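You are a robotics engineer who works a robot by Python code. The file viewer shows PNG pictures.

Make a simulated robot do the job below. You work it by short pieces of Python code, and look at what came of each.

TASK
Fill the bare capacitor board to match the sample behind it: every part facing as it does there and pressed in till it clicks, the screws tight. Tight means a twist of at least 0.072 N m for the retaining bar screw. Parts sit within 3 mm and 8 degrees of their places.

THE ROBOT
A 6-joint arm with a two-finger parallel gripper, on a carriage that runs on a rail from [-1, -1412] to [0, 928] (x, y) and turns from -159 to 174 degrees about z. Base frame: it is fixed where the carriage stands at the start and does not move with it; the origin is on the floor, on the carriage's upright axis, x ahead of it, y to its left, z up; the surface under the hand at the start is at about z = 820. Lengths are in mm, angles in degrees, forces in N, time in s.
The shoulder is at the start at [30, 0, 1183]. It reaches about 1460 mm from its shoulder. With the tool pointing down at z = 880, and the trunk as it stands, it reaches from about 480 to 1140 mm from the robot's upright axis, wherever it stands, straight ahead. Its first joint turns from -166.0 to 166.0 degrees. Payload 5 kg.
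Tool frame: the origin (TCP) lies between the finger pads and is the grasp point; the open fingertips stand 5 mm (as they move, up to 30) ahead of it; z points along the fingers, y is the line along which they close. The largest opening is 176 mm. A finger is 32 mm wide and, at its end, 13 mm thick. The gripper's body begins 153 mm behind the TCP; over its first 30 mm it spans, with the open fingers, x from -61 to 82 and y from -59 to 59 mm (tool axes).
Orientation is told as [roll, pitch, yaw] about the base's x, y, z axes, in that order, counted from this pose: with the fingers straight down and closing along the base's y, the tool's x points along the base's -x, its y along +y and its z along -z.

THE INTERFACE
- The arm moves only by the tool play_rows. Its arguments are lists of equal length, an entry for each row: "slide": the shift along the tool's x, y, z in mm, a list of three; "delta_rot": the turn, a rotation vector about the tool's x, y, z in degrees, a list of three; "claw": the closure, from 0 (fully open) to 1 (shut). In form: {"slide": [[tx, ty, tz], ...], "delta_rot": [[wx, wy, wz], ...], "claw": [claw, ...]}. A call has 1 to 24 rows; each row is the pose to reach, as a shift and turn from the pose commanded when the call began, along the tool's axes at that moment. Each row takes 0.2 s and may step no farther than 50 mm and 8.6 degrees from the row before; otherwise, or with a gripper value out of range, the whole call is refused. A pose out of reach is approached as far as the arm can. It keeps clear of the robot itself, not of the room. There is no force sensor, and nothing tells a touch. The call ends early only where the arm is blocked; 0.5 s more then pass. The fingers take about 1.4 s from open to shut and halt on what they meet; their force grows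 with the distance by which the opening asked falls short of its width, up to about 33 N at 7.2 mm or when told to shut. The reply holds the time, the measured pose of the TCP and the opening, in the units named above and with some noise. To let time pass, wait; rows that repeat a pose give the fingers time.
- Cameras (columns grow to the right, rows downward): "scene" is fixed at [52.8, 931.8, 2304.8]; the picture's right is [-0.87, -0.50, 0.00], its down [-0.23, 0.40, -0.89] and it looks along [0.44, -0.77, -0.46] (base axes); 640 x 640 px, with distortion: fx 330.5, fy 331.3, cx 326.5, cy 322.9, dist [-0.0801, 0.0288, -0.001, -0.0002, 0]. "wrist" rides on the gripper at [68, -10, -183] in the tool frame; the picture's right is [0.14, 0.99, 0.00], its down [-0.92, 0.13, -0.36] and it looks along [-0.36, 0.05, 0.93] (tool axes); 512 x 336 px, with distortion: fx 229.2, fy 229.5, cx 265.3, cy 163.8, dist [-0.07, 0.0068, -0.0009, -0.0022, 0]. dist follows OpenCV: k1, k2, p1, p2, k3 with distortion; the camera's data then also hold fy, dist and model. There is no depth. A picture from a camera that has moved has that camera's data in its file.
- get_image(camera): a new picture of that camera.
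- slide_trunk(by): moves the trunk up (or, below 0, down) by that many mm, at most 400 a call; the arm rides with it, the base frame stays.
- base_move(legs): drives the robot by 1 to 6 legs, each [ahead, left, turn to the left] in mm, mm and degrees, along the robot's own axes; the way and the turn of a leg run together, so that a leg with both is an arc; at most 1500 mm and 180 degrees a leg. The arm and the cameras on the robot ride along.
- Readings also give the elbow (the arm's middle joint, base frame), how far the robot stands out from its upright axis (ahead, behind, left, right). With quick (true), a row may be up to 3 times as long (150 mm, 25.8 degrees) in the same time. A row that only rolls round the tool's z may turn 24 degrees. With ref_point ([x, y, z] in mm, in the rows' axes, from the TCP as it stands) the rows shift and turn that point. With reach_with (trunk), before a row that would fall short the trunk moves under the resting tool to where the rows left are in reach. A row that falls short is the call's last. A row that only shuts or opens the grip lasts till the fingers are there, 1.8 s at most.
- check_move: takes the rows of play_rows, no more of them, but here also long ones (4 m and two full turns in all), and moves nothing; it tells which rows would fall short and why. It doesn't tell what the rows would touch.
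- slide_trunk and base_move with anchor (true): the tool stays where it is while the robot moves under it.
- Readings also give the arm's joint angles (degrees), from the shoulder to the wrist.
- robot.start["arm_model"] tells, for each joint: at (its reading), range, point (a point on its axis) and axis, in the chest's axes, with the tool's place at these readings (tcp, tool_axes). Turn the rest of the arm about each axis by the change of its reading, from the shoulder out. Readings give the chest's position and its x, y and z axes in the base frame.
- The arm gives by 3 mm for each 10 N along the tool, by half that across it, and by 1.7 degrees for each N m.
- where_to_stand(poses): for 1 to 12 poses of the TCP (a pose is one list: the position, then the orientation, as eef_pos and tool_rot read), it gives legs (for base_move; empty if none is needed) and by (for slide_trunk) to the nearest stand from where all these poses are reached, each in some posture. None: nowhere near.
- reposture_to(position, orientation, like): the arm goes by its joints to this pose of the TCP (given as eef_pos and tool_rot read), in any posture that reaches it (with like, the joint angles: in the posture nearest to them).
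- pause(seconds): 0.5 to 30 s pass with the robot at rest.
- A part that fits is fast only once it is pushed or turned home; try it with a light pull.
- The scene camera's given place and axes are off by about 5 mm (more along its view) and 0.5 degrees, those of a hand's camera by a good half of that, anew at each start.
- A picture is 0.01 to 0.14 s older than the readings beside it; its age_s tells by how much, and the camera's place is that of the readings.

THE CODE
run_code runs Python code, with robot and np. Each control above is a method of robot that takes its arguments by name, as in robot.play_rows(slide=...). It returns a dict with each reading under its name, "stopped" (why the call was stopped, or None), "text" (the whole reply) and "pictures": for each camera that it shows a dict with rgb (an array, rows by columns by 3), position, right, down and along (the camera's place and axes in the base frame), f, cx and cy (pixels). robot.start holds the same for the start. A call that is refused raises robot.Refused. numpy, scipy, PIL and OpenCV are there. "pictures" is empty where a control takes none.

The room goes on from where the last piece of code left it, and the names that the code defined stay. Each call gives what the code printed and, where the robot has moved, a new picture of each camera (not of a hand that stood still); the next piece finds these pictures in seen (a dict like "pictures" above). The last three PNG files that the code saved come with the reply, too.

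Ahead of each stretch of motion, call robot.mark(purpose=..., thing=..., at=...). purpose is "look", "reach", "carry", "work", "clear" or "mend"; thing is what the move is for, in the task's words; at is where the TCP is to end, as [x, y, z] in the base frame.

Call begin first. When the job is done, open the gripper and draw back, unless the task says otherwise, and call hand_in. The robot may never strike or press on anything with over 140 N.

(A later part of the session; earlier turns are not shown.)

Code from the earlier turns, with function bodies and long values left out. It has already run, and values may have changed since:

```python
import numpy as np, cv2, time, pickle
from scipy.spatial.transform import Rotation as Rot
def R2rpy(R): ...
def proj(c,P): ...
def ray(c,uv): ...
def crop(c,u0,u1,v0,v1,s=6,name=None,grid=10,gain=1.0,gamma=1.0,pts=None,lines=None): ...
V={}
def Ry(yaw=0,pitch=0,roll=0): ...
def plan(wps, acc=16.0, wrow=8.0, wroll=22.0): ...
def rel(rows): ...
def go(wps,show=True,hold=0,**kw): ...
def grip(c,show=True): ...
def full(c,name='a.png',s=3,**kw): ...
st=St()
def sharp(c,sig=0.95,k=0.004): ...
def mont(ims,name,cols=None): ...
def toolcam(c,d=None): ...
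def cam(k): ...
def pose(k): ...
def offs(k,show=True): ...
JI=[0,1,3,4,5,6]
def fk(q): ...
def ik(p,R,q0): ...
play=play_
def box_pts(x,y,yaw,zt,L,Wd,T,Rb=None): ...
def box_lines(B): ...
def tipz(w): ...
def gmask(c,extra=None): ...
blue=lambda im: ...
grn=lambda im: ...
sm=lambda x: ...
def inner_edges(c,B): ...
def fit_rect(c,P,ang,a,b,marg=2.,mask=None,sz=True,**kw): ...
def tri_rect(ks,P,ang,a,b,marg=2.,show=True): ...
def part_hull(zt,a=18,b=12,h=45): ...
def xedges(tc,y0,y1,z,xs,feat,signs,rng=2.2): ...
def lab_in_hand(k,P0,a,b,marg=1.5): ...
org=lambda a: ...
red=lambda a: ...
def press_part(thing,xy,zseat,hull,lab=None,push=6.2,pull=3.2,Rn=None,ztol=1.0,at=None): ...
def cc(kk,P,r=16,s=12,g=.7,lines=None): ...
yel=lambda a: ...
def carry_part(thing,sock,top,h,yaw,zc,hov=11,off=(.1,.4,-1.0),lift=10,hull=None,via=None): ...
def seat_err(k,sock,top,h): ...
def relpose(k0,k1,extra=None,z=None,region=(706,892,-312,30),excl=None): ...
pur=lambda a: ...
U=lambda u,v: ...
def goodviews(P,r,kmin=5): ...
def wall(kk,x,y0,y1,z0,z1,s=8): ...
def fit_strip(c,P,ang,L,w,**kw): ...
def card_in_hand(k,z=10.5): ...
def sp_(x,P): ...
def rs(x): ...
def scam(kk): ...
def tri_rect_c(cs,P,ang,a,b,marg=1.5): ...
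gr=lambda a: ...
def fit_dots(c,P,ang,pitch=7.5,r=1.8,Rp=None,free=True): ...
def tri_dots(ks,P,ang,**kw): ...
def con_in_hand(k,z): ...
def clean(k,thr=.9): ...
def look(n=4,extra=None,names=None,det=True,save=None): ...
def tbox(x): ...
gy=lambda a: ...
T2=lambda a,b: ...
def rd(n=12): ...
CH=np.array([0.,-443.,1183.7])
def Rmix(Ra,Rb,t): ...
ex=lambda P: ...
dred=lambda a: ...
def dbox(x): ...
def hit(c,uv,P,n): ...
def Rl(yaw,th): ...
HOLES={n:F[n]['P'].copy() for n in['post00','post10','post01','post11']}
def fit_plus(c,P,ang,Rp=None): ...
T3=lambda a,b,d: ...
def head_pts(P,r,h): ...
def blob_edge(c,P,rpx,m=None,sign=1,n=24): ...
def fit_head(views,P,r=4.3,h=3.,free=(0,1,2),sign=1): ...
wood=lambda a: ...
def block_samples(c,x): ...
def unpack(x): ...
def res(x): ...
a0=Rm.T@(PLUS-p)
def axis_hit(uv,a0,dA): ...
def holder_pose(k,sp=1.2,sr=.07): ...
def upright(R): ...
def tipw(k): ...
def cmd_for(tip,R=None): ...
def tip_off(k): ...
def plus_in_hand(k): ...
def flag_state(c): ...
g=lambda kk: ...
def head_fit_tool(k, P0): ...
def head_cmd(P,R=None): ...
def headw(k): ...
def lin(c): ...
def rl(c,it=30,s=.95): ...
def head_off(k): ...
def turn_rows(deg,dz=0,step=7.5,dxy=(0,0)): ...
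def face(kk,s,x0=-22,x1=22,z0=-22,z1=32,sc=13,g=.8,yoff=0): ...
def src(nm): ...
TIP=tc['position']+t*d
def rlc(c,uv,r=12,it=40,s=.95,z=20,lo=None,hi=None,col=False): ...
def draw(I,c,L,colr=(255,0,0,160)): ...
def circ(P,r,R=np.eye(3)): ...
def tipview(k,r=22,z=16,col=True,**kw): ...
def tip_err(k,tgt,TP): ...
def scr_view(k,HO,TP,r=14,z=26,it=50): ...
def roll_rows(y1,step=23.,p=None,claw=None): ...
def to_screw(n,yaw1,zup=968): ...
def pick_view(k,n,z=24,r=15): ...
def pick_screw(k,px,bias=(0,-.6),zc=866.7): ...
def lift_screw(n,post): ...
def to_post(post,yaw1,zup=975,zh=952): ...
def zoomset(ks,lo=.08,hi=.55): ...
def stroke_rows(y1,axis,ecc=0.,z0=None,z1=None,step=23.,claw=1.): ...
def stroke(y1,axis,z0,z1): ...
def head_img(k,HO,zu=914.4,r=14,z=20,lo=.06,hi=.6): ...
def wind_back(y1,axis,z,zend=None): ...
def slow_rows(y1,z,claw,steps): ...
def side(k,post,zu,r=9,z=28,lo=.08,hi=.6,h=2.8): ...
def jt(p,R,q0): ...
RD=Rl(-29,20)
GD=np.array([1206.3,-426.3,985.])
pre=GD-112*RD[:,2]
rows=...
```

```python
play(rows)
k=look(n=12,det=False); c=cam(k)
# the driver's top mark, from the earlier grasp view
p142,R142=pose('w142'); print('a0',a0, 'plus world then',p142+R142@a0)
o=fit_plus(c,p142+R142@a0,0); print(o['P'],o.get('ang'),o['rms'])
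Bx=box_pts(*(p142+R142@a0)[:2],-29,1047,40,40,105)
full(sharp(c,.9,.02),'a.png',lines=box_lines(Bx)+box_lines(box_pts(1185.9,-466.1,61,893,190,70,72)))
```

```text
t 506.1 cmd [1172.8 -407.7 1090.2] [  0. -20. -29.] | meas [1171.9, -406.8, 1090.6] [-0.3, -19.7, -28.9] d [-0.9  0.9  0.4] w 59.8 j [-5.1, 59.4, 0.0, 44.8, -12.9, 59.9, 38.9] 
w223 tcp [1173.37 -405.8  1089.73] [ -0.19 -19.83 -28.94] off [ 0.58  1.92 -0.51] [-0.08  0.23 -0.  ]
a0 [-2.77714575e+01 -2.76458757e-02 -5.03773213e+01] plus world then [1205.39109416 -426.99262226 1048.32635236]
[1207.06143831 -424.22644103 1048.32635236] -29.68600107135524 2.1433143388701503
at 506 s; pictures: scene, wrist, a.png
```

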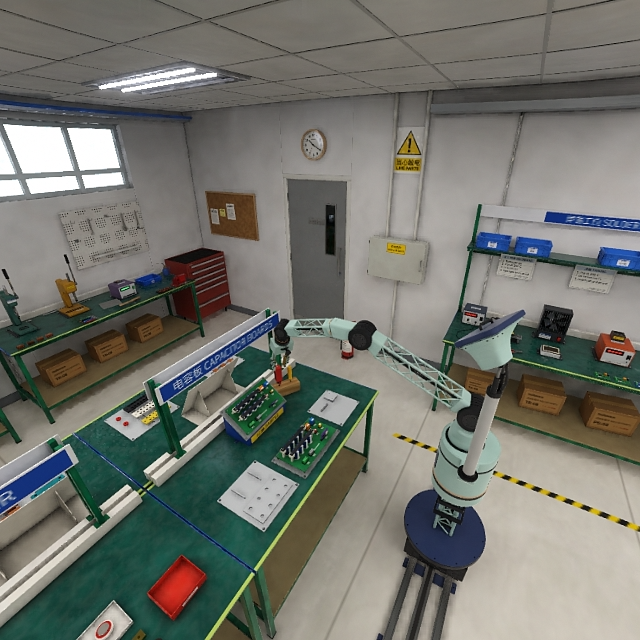

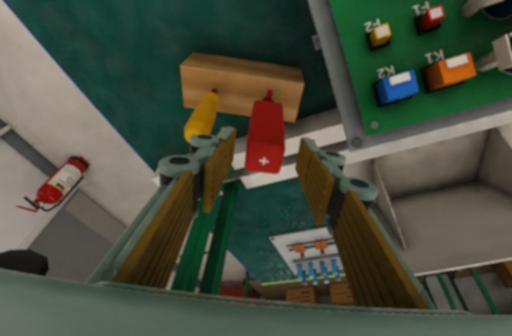

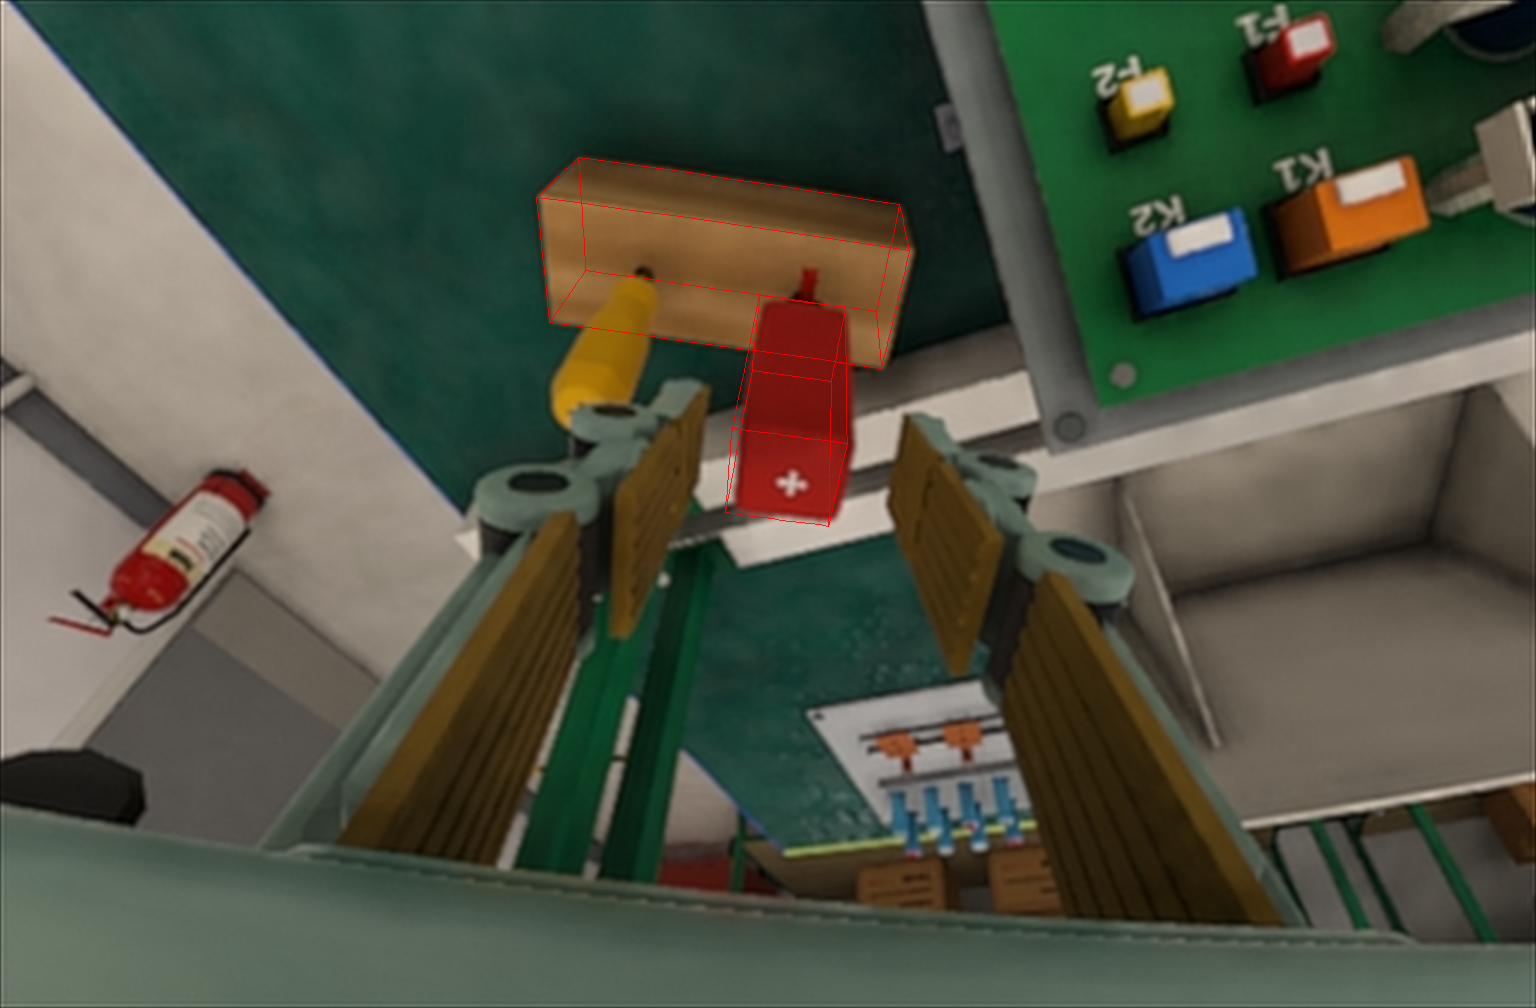

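```python
GD=np.array([1206.2,-425.8,985.])
rows=plan([dict(p=GD,R=RD,v=30)]); rows+=[(GD,RD,.66),(GD,RD,1.)]
play(rows)
k=look(n=16,det=False); c=cam(k); PARK3=dict(cmd=GD.copy(),R=RD.copy(),k=k)
p,R=pose(k); o=fit_plus(c,np.r_[1206.5,-426,1048.3],0); print(o['P'],o.get('ang'),o['rms'],o['uv'])
full(sharp(c,.9,.02),'a.png')
```

```text
t 508.8 cmd [1206.2 -425.8  985. ] [  0. -20. -29.] | meas [1208.2, -425.4, 985.8] [-0.3, -20.0, -29.0] d [2.  0.4 0.8] w 42.0 j [-4.0, 67.5, 0.0, 39.1, -13.1, 57.2, 38.5] 
w224 tcp [1208.01 -425.2   985.56] [ -0.29 -20.04 -29.01] off [1.81 0.6  0.56] [-0.26  0.1  -0.11]
[1208.68954695 -424.30270413 1048.3       ] 12.720530975667002 3.4843222688441133 [263.142213   220.82917562]
at 509 s; pictures: scene, wrist, a.png
```

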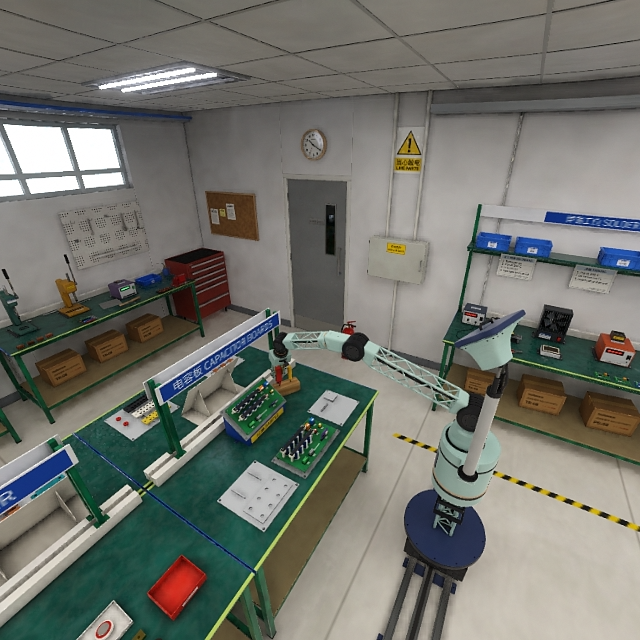

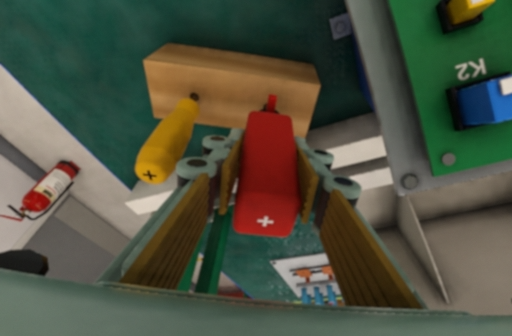

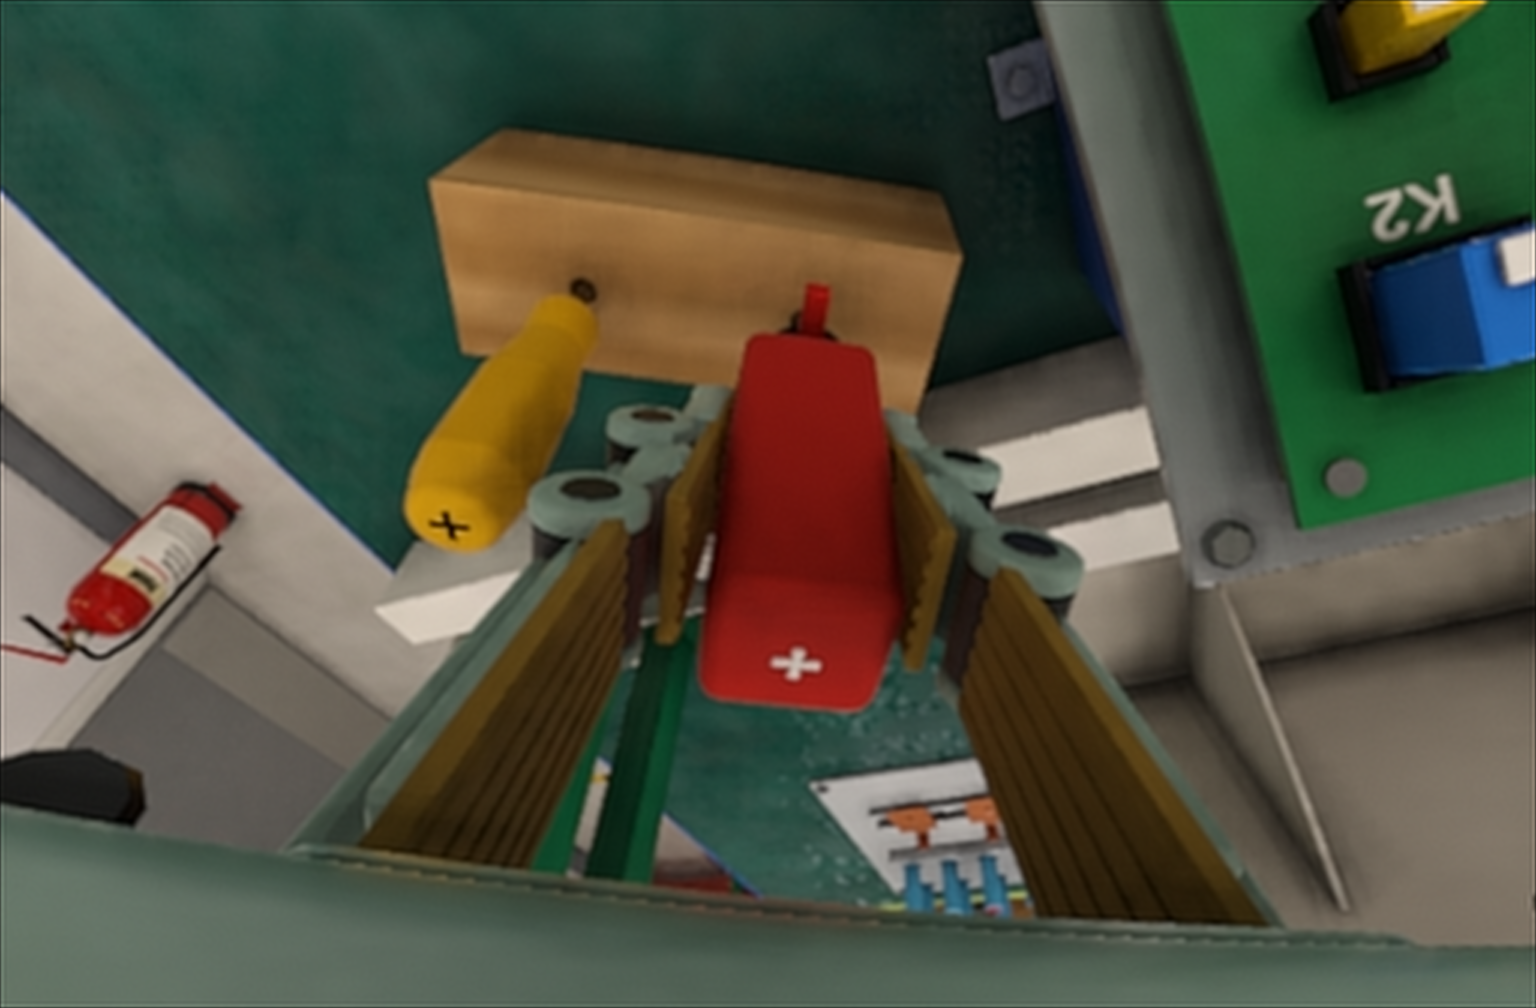

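```python
robot.mark(purpose='carry',thing='screwdriver',at=[854.5,-186.5,1073])
go([dict(p=GD+[-.6,-.6,30],R=RD,v=14,r=5),dict(p=GD+[-1,-1,72],R=RD,v=24,r=4),dict(p=GD+[-10,4,92],R=RD,v=20)])
k=look(n=40,det=False); KT=k; tc=toolcam(V[k])
dA2=RD.T@np.array([0,0,-1.]); print(dA2)
TIP2=dA2*158.5; uvt=proj(tc,TIP2); print(uvt)
I=rlc(tc,uvt+[0,6],r=18,z=20,col=True,it=40); I1=I.copy(); I1.org=I.org; draw(I1,tc,[[dA2*60,TIP2]]); mont([I,I1],'a.png'); print(I.org)
Rp=np.c_[np.cross([0,1.,0],-dA2),[0,1.,0],-dA2]; o=fit_plus(tc,-dA2*62.8,0,Rp=Rp); print(o['P'],o['uv'],o['ang'],o['rms'])
```

```text
t 510.7 cmd [1196.2 -421.8 1077. ] [  0. -20. -29.] | meas [1195.3, -421.9, 1076.4] [0.1, -20.1, -29.0] d [-0.9 -0.1 -0.6] w 42.0 j [-4.1, 63.0, 0.0, 38.3, -12.1, 62.2, 37.2] 
w225 tcp [1196.85 -422.39 1075.96] [  0.07 -20.05 -29.06] off [ 0.65 -0.59 -1.04] [ 0.03 -0.08 -0.04]
[0.34202014 0.         0.93969262]
[271.02076219  84.40379763]
(np.float64(252.5), np.float64(71.5), 20)
[-21.59202167   1.81457513 -58.97151092] [264.70848166 221.01518806] 0.7884759652831755 2.0860269914959453
at 511 s; pictures: scene, wrist, a.png
```

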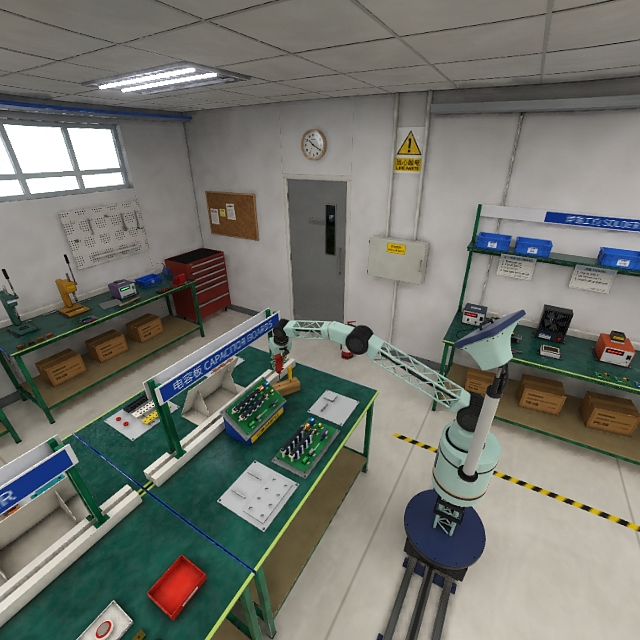

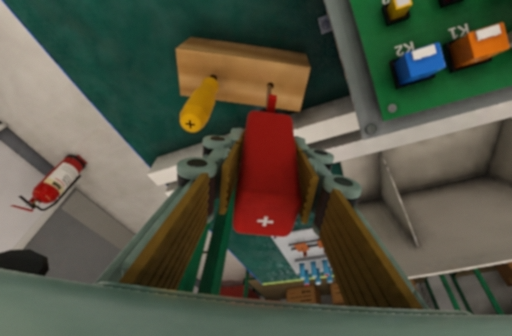

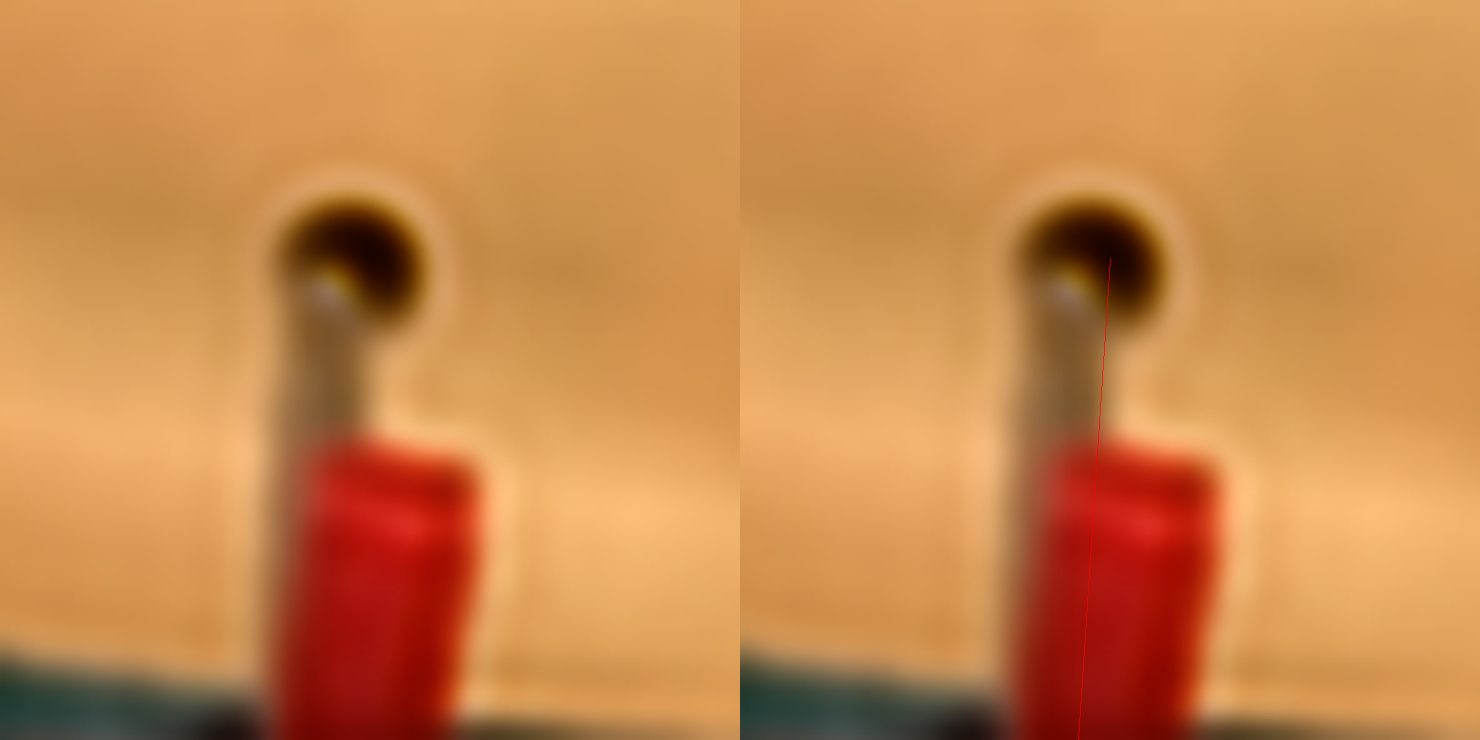

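```python
def set_driver(uv_tip,top,L=158.7):
    global TIP,TOP,DA,RU
    d=ray(tc,np.array(uv_tip)); t=(L-tc['position']@dA2)/(d@dA2); TIP=tc['position']+t*d; TOP=np.array(top); DA=(TIP-TOP)/np.linalg.norm(TIP-TOP)
    R=Rl(0,20); d=R@DA; ax=np.cross(d,[0,0,-1.]); RU=Rot.from_rotvec(ax/np.linalg.norm(ax)*np.arcsin(np.linalg.norm(ax))).as_matrix()@R
    print('TIP',np.round(TIP,2),'DA',np.round(DA,4),'rpy',np.round(R2rpy(RU),2))
def RDr(yaw): return Rot.from_euler('z',yaw,degrees=True).as_matrix()@RU
def dcmd(P,yaw): R=RDr(yaw); return np.array(P,float)-R@TIP,R
set_driver([268.9,85.9],o['P']); PL0=o['uv'].copy()
HO=HOLES['post10'][:2].copy(); Y0=95.
pD,RDD=dcmd(np.r_[HO+[-.6,.6],925],Y0)
pA,RA=dcmd([1010,-385,960],20.); pB,RB=dcmd(np.r_[HO+[12,-22],950],84.)
rows=plan([dict(p=pA,R=RA,r=110),dict(p=pB,R=RB,r=22),dict(p=pD,R=RDD,v=14)])
for p,R,c in rows: print(np.round(p,1),np.round(p+R@TIP,1),np.round(R2rpy(R),1))
print(robot.check_move(**rel(rows))['text'])
```

```text
TIP [ 51.8   -2.59 150.03] DA [ 0.3313 -0.0199  0.9433] rpy [  1.21 -19.35  -0.41]
[1191.4 -420.9 1078.1] [1192.5 -424.3  919.4] [  0.  -20.  -27.7]
[1176.9 -418.1 1081.3] [1178.  -421.2  922.6] [  0.1 -19.9 -24. ]
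[1152.7 -413.4 1086.7] [1154.  -415.9  928. ] [  0.2 -19.8 -17.7]
[1123.6 -407.8 1093.2] [1124.9 -409.6  934.5] [  0.4 -19.6 -10.1]
[1094.8 -401.6 1099.5] [1096.1 -402.7  940.7] [  0.6 -19.5  -2.5]
[1067.4 -393.  1104.7] [1068.5 -393.4  945.9] [  0.8 -19.4   5. ]
[1041.3 -381.9 1108.8] [1042.2 -381.7  950. ] [  1.  -19.4  12.6]
[1016.9 -368.5 1111.8] [1017.5 -367.7  953.1] [  1.2 -19.3  20.2]
[ 996.  -354.3 1113.6] [ 996.5 -353.4  954.9] [  1.2 -19.3  27.8]
[ 976.3 -338.2 1114.6] [ 976.6 -337.3  955.8] [  1.2 -19.3  35.5]
[ 957.7 -320.1 1114.7] [ 957.9 -319.1  955.9] [  1.2 -19.3  43.1]
[ 940.1 -300.  1113.9] [ 940.2 -299.   955.1] [  1.2 -19.3  50.7]
[ 923.1 -278.9 1112.7] [ 923.1 -277.9  953.9] [  1.2 -19.3  58.4]
[ 906.1 -257.9 1111.5] [ 905.9 -256.9  952.7] [  1.2 -19.3  66. ]
[ 889.1 -236.8 1110.3] [ 888.8 -235.9  951.6] [  1.2 -19.3  73.6]
[ 874.  -217.7 1108.2] [ 873.6 -216.8  949.5] [  1.2 -19.3  80.7]
[ 865.7 -206.  1102.6] [ 865.2 -205.1  943.9] [  1.2 -19.3  85.4]
[ 860.1 -196.8 1094.8] [ 859.5 -195.9  936.1] [  1.2 -19.3  89.7]
[ 856.  -189.3 1086.6] [ 855.4 -188.5  927.9] [  1.2 -19.3  93.3]
[ 854.6 -186.7 1083.7] [ 853.9 -185.9  925. ] [  1.2 -19.3  94.6]
every row is in reach
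at 511 s; pictures: scene, wrist
```

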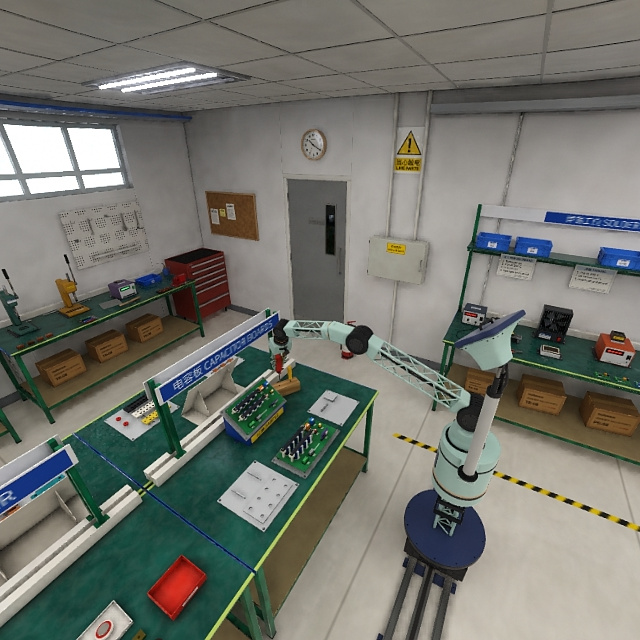

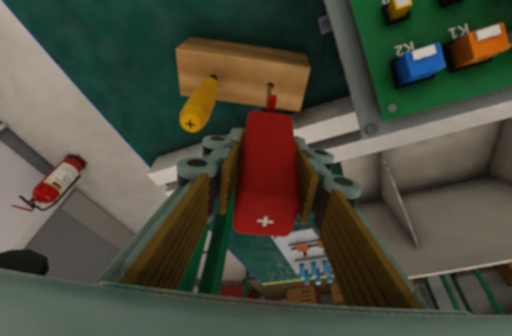

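```python
play(rows); st.yaw=Y0
def drv_hull():
    e1=np.cross([0,1.,0],DA); e1/=np.linalg.norm(e1); e2=np.cross(DA,e1)
    return [TOP+DA*t+a*e1*r+b*e2*r for t,r in((-3,24),(112,24),(150,22),(222,5)) for a in(-1,1) for b in(-1,1)]
def dlook(n=24): return look(n=n,extra=drv_hull())
def dtip(k,HO):
    p,R=pose(k); t=p+R@TIP; ax=R@DA; print('  tip',np.round(t,2),'err',np.round(t[:2]-HO,2),'lean',np.round(np.degrees(ax[:2]),2)); return t[:2]-HO,t
def dview(k,HO,zt=916.,r=13,z=22,lo=.06,hi=.7):
    tc=toolcam(V[k]); I=rlc(tc,proj(tc,TIP)+[0,2],r=r,z=z,col=True,it=50,lo=lo,hi=hi); I1=I.copy(); I1.org=I.org
    draw(I1,tc,[[TIP-DA*60,TIP]],(255,255,0,200)); draw(I1,cam(k),[circ(np.r_[HO,zt],4.3),circ(np.r_[HO,zt],.3),circ(np.r_[HO,908.3],3)],(0,255,0,150)); return [I,I1]
def plus2(k):
    e1=np.cross([0,1.,0],-DA); e1/=np.linalg.norm(e1); Rp=np.c_[e1,np.cross(-DA,e1),-DA]
    o=fit_plus(toolcam(V[k]),TOP,0,Rp=Rp); print('  plus shift px',np.round(o['uv']-PL0,2)); return o
k=dlook(40); e,t=dtip(k,HO); plus2(k); full(sharp(cam(k),.9,.02),'a.png'); mont(dview(k,HO),'b.png')
```

```text
t 515.2 cmd [ 854.6 -186.7 1083.7] [  1.2 -19.3  94.6] | meas [855.2, -186.4, 1082.6] [1.3, -19.4, 94.2] d [ 0.6  0.3 -1.1] w 42.0 j [-10.0, 40.3, 0.0, 87.4, 24.2, 54.1, -99.1] 
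w226 n 5 dv [-0.25  0.11  0.67  0.01  0.01  0.01] sd [0.33 0.3  0.35] rms 0.14 []
w226 tcp [ 854.81 -185.41 1082.77] [  1.4  -19.41  94.12] off [ 0.25  1.29 -0.97] [ 0.05  0.18 -0.41]
  tip [ 853.68 -184.47  924.03] err [-0.85  2.04] lean [-0.18  0.05]
  plus shift px [-0.09 -0.05]
at 515 s; pictures: scene, wrist, a.png, b.png
```

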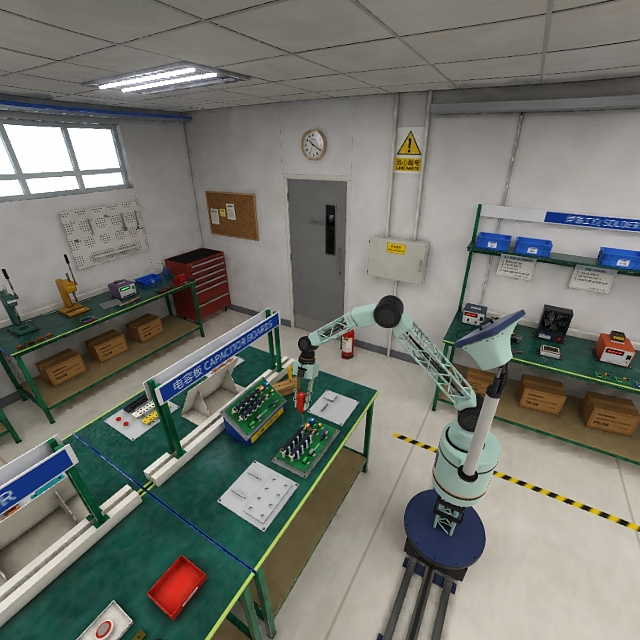

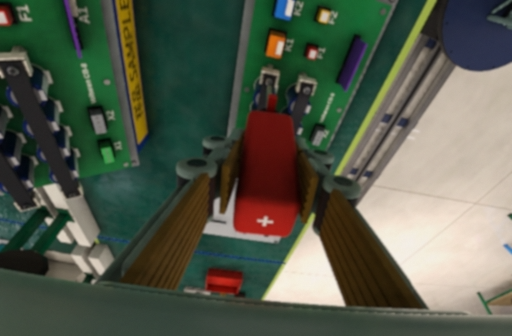

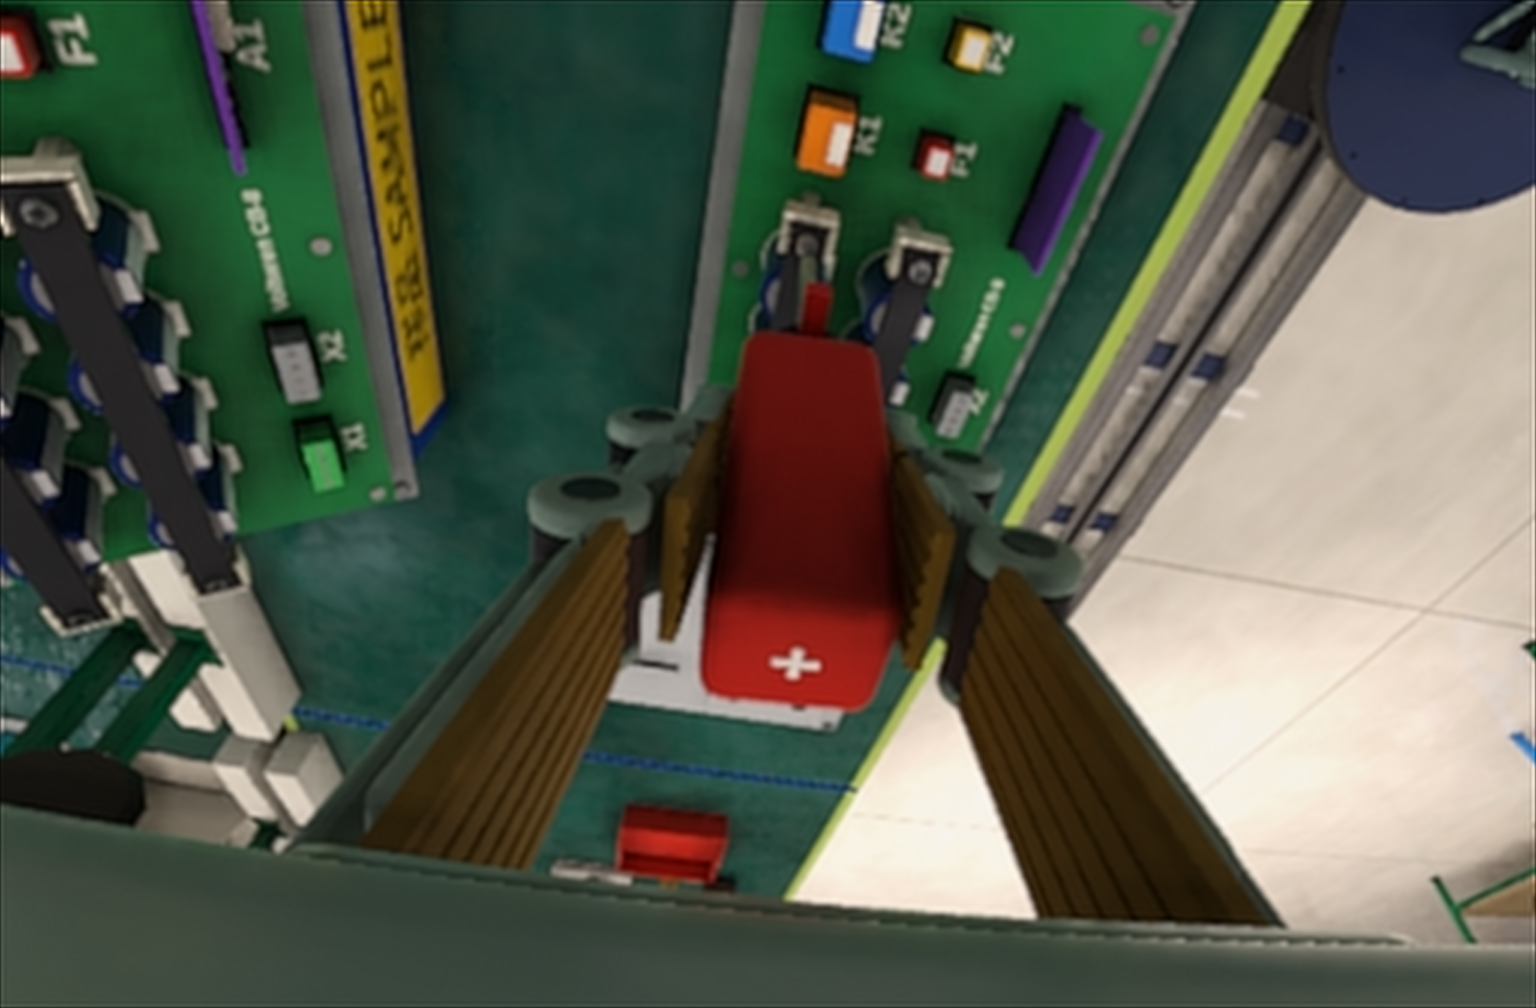

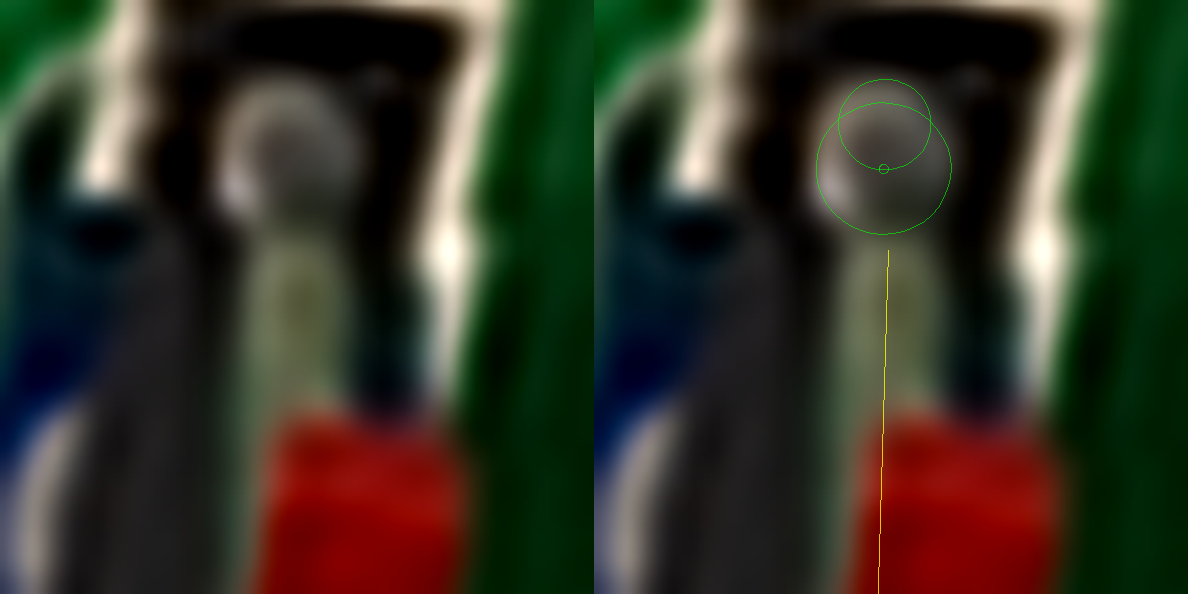

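```python
robot.mark(purpose='work',thing='retaining bar screw',at=[855,-187,1069])
TC=st.p+st.R@TIP   # commanded tip
def tipgo(pts,show=True):
    global TC
    rows=[(*dcmd(P,st.yaw),1.) for P in pts]; r=play(rows,show); TC=np.array(pts[-1],float); return r
q=TC[:2]-e*.7
tipgo([np.r_[q,923],np.r_[q,921],np.r_[q,919.3]])
k=dlook(30); e,t=dtip(k,HO); mont(dview(k,HO),'b.png')
```

```text
t 516.2 cmd [ 855.2 -188.1 1078. ] [  1.2 -19.3  94.6] | meas [855.3, -187.8, 1078.1] [1.3, -19.4, 94.2] d [0.1 0.3 0.1] w 42.0 j [-9.9, 40.5, 0.0, 87.8, 24.4, 53.7, -99.5] 
w227 n 5 dv [ 0.63 -0.45  0.17 -0.02 -0.03  0.  ] sd [0.33 0.29 0.34] rms 0.14 []
w227 tcp [ 854.41 -187.44 1077.52] [  1.28 -19.41  94.09] off [-0.75  0.67 -0.52] [ 0.06  0.07 -0.48]
  tip [ 853.58 -186.48  918.78] err [-0.95  0.03] lean [-0.07  0.06]
at 516 s; pictures: scene, wrist, b.png
```

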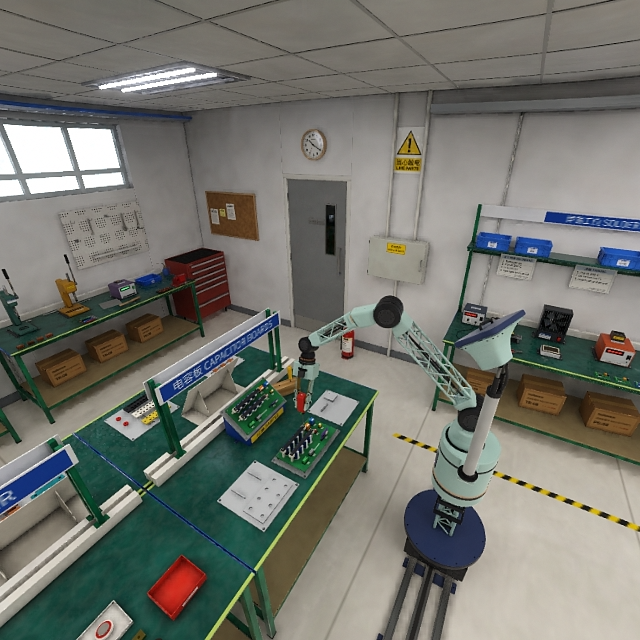

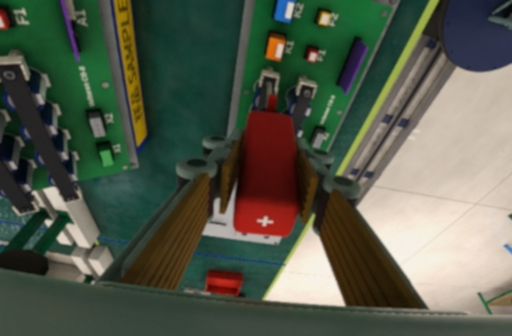

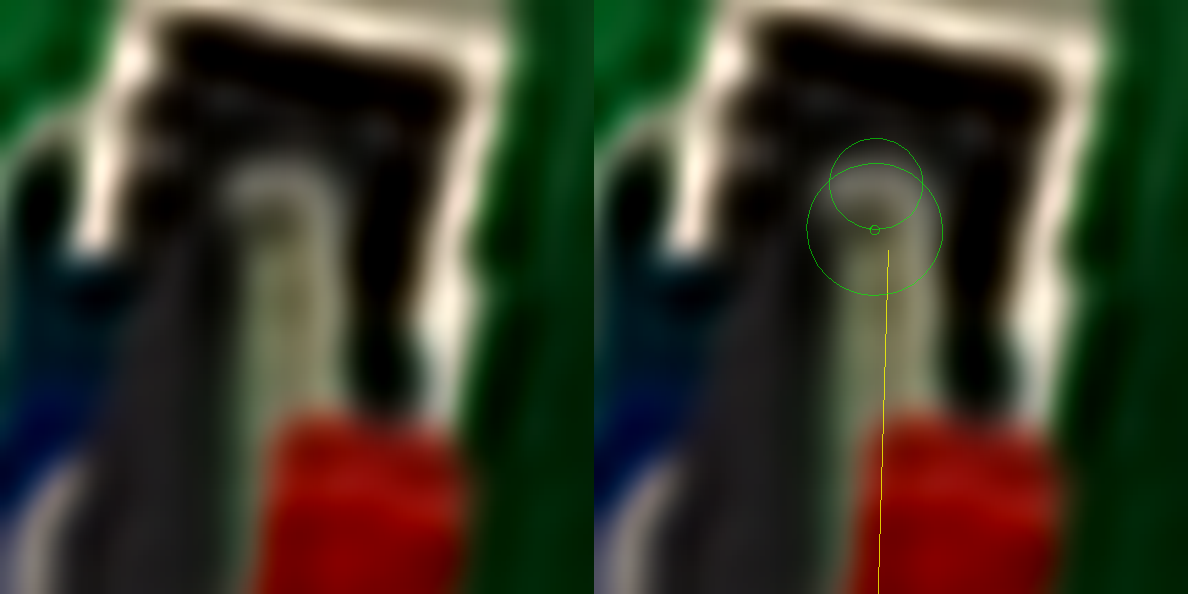

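```python
q=TC[:2]+[.75,0]
tipgo([np.r_[q,918.2],np.r_[q,915.8],np.r_[q,913.4],np.r_[q,911.2]])
fr=[robot.get_image(camera='wrist')['pictures']['wrist'] for _ in range(3)]
k=dlook(30); e,t=dtip(k,HO); plus2(k)
def flagcrop(c): return crop(c,240,304,66,122,s=7,grid=0)
mont(dview(k,HO),'b.png'); mont([flagcrop(f) for f in fr]+[flagcrop(V[k])],'a.png')
```

```text
t 517.1 cmd [ 855.9 -188.1 1069.9] [  1.2 -19.3  94.6] | meas [857.4, -189.2, 1072.9] [1.4, -19.4, 94.2] d [ 1.5 -1.1  3. ] w 42.0 j [-9.9, 40.9, 0.0, 87.5, 24.4, 53.7, -99.5] 
w228 n 5 dv [-0.13  1.42  0.27  0.06  0.02 -0.02] sd [0.33 0.29 0.33] rms 0.13 []
w228 tcp [ 856.23 -188.2  1073.76] [  1.35 -19.42  94.09] off [ 0.32 -0.08  3.82] [ 0.07  0.14 -0.46]
  tip [ 855.22 -187.22  915.02] err [ 0.69 -0.71] lean [-0.14  0.07]
  plus shift px [-0.1  -0.05]
at 517 s; pictures: scene, wrist, b.png, a.png
```

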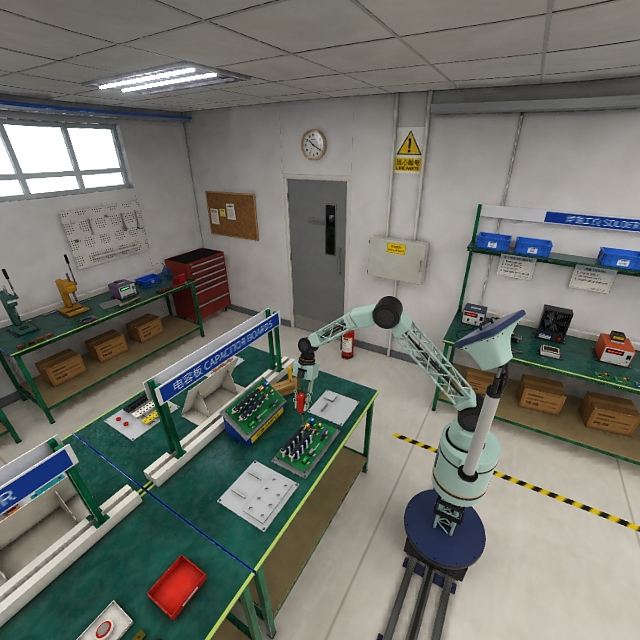

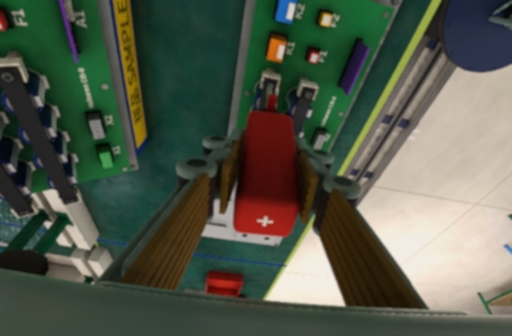

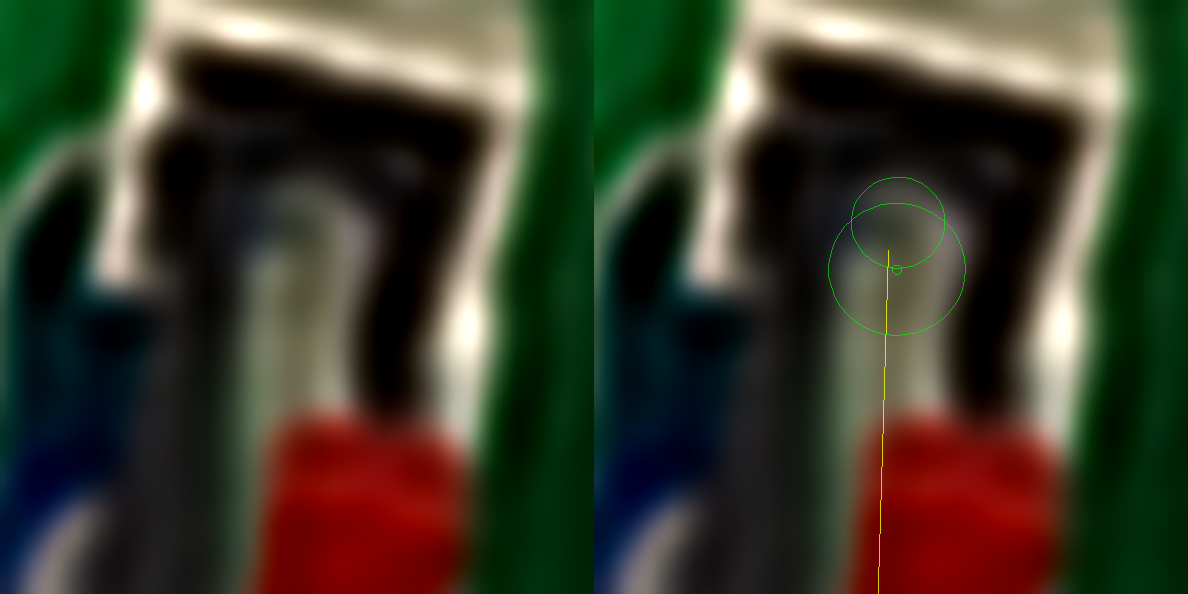

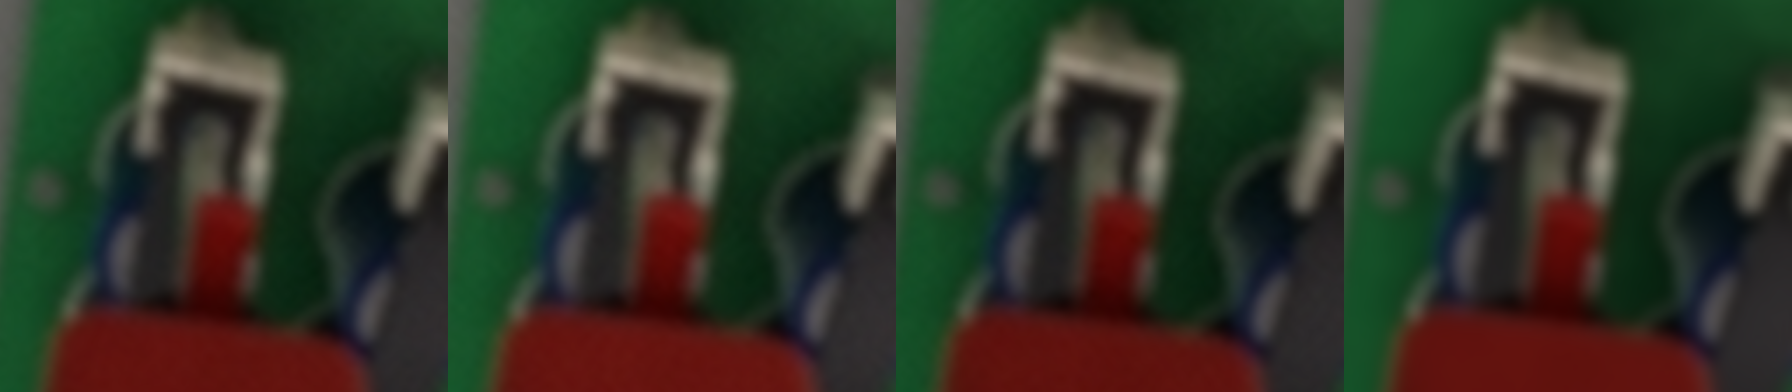

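```python
def sweep(y1,z1=None,step=7.5,q=None,quick=False,show=True,pre=[],post=[]):
    global TC
    n=int(np.ceil(abs(y1-st.yaw)/step)); P0=TC.copy(); P1=np.r_[TC[:2] if q is None else q,TC[2] if z1 is None else z1]
    rows=[(*dcmd(P0+(P1-P0)*i/n,st.yaw+(y1-st.yaw)*i/n),1.) for i in range(1,n+1)]
    r=play(rows,show,**({'quick':True} if quick else {})); st.yaw=y1; TC=P1; return r
sweep(35.,q=TC[:2]+[-.4,.2])
k=dlook(30); e,t=dtip(k,HO); plus2(k)
mont(dview(k,HO)+[flagcrop(V[k])],'b.png')
```

```text
t 519.2 cmd [ 854.5 -188.1 1069.9] [  1.2 -19.3  34.6] | meas [856.0, -188.6, 1070.3] [1.3, -19.6, 34.2] d [ 1.5 -0.5  0.4] w 42.0 j [-14.2, 34.3, 0.0, 102.1, 18.0, 26.5, -35.3] 
w229 n 10 dv [ 0.3   0.45  0.2  -0.01 -0.03 -0.08] sd [0.26 0.27 0.3 ] rms 0.27 [('t11', [-0.6, -0.1]), ('LV', [0.6, 0.6])]
w229 tcp [ 855.61 -188.6  1070.37] [  1.38 -19.92  34.11] off [ 1.09 -0.52  0.43] [ 0.46 -0.38 -0.42]
  tip [ 857.02 -186.39  911.65] err [2.49 0.12] lean [0.38 0.46]
  plus shift px [-1.39 -0.49]
at 519 s; pictures: scene, wrist, b.png
```

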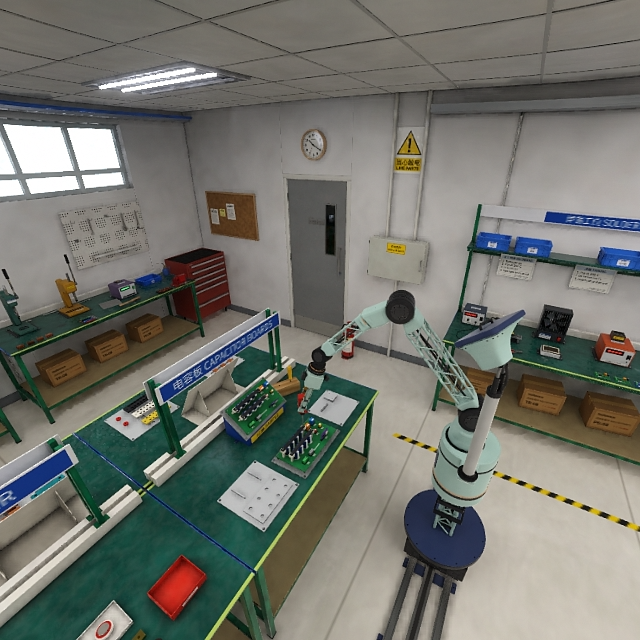

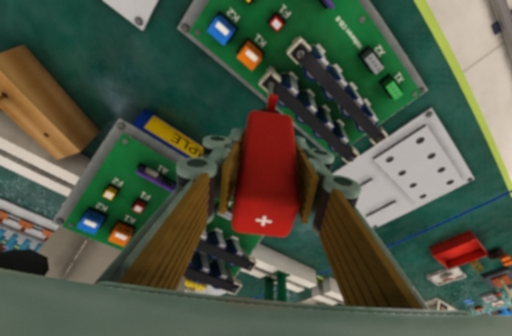

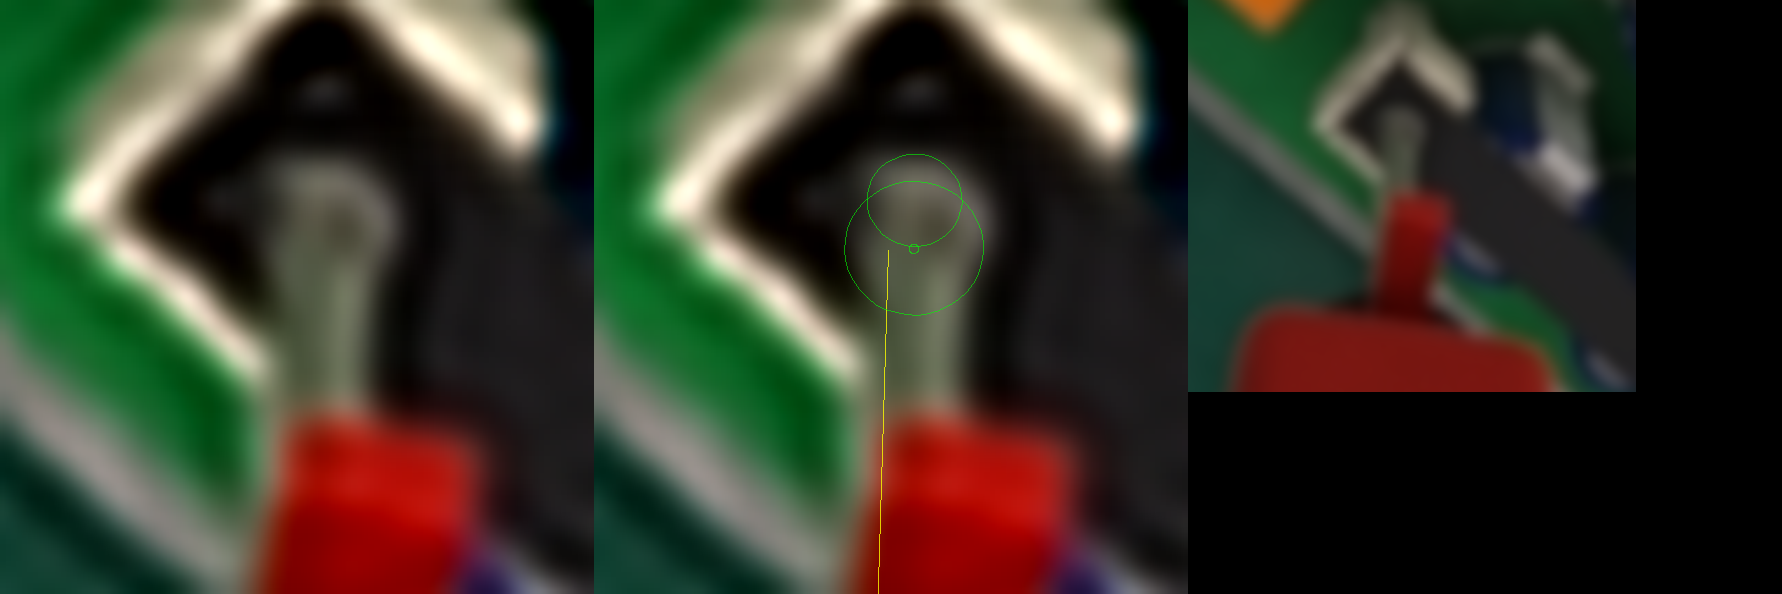

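```python
def recal(k,HO,gain=1.):
    global TIP,TOP,DA,RU,PL0,TC
    p,R=pose(k); t=p+R@TIP; o=plus2(k); newT=R.T@(np.r_[HO,t[2]]-p)
    TIP=TIP+gain*(newT-TIP); TOP=o['P'].copy(); PL0=o['uv'].copy(); DA=(TIP-TOP)/np.linalg.norm(TIP-TOP)
    R=Rl(0,20); d=R@DA; ax=np.cross(d,[0,0,-1.]); RU=Rot.from_rotvec(ax/np.linalg.norm(ax)*np.arcsin(np.linalg.norm(ax))).as_matrix()@R
    print('  TIP',np.round(TIP,2),'TOP',np.round(TOP,2),'uv',np.round(proj(toolcam(V[k]),TIP),2),'rpy',np.round(R2rpy(RU),2))
print(np.round(TIP,2),np.round(TOP,2)); recal(k,HO)
q=HO+[-.7,.4]
tipgo([np.r_[q,910.4],np.r_[q,909.0],np.r_[q,907.8]])
k=dlook(20); e,t=dtip(k,HO); plus2(k)
mont(dview(k,HO)+[flagcrop(V[k])],'b.png')
```

```text
[ 51.8   -2.59 150.03] [-21.59   1.81 -58.97]
  plus shift px [-1.39 -0.49]
  TIP [ 53.81  -1.27 149.34] TOP [-21.24   0.87 -59.12] uv [270.06  84.56] rpy [  0.59 -19.8   -0.2 ]
t 519.8 cmd [ 854.  -186.3 1066.5] [  0.6 -19.8  34.8] | meas [853.9, -187.6, 1071.7] [0.8, -20.0, 34.5] d [-0.1 -1.3  5.2] w 42.0 j [-14.4, 34.2, 0.0, 102.6, 17.3, 25.7, -34.7] 
w230 n 10 dv [ 0.88  0.52  0.5   0.02 -0.05 -0.03] sd [0.26 0.26 0.29] rms 0.19 [('LV', [0.4, 0.5])]
w230 tcp [ 854.08 -187.41 1070.44] [  0.76 -20.11  34.36] off [ 0.06 -1.11  3.91] [ 0.31 -0.16 -0.38]
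  tip [ 854.34 -186.37  911.71] err [-0.19  0.14] lean [0.16 0.31]
  plus shift px [-0.03  0.01]
at 520 s; pictures: scene, wrist, b.png
```

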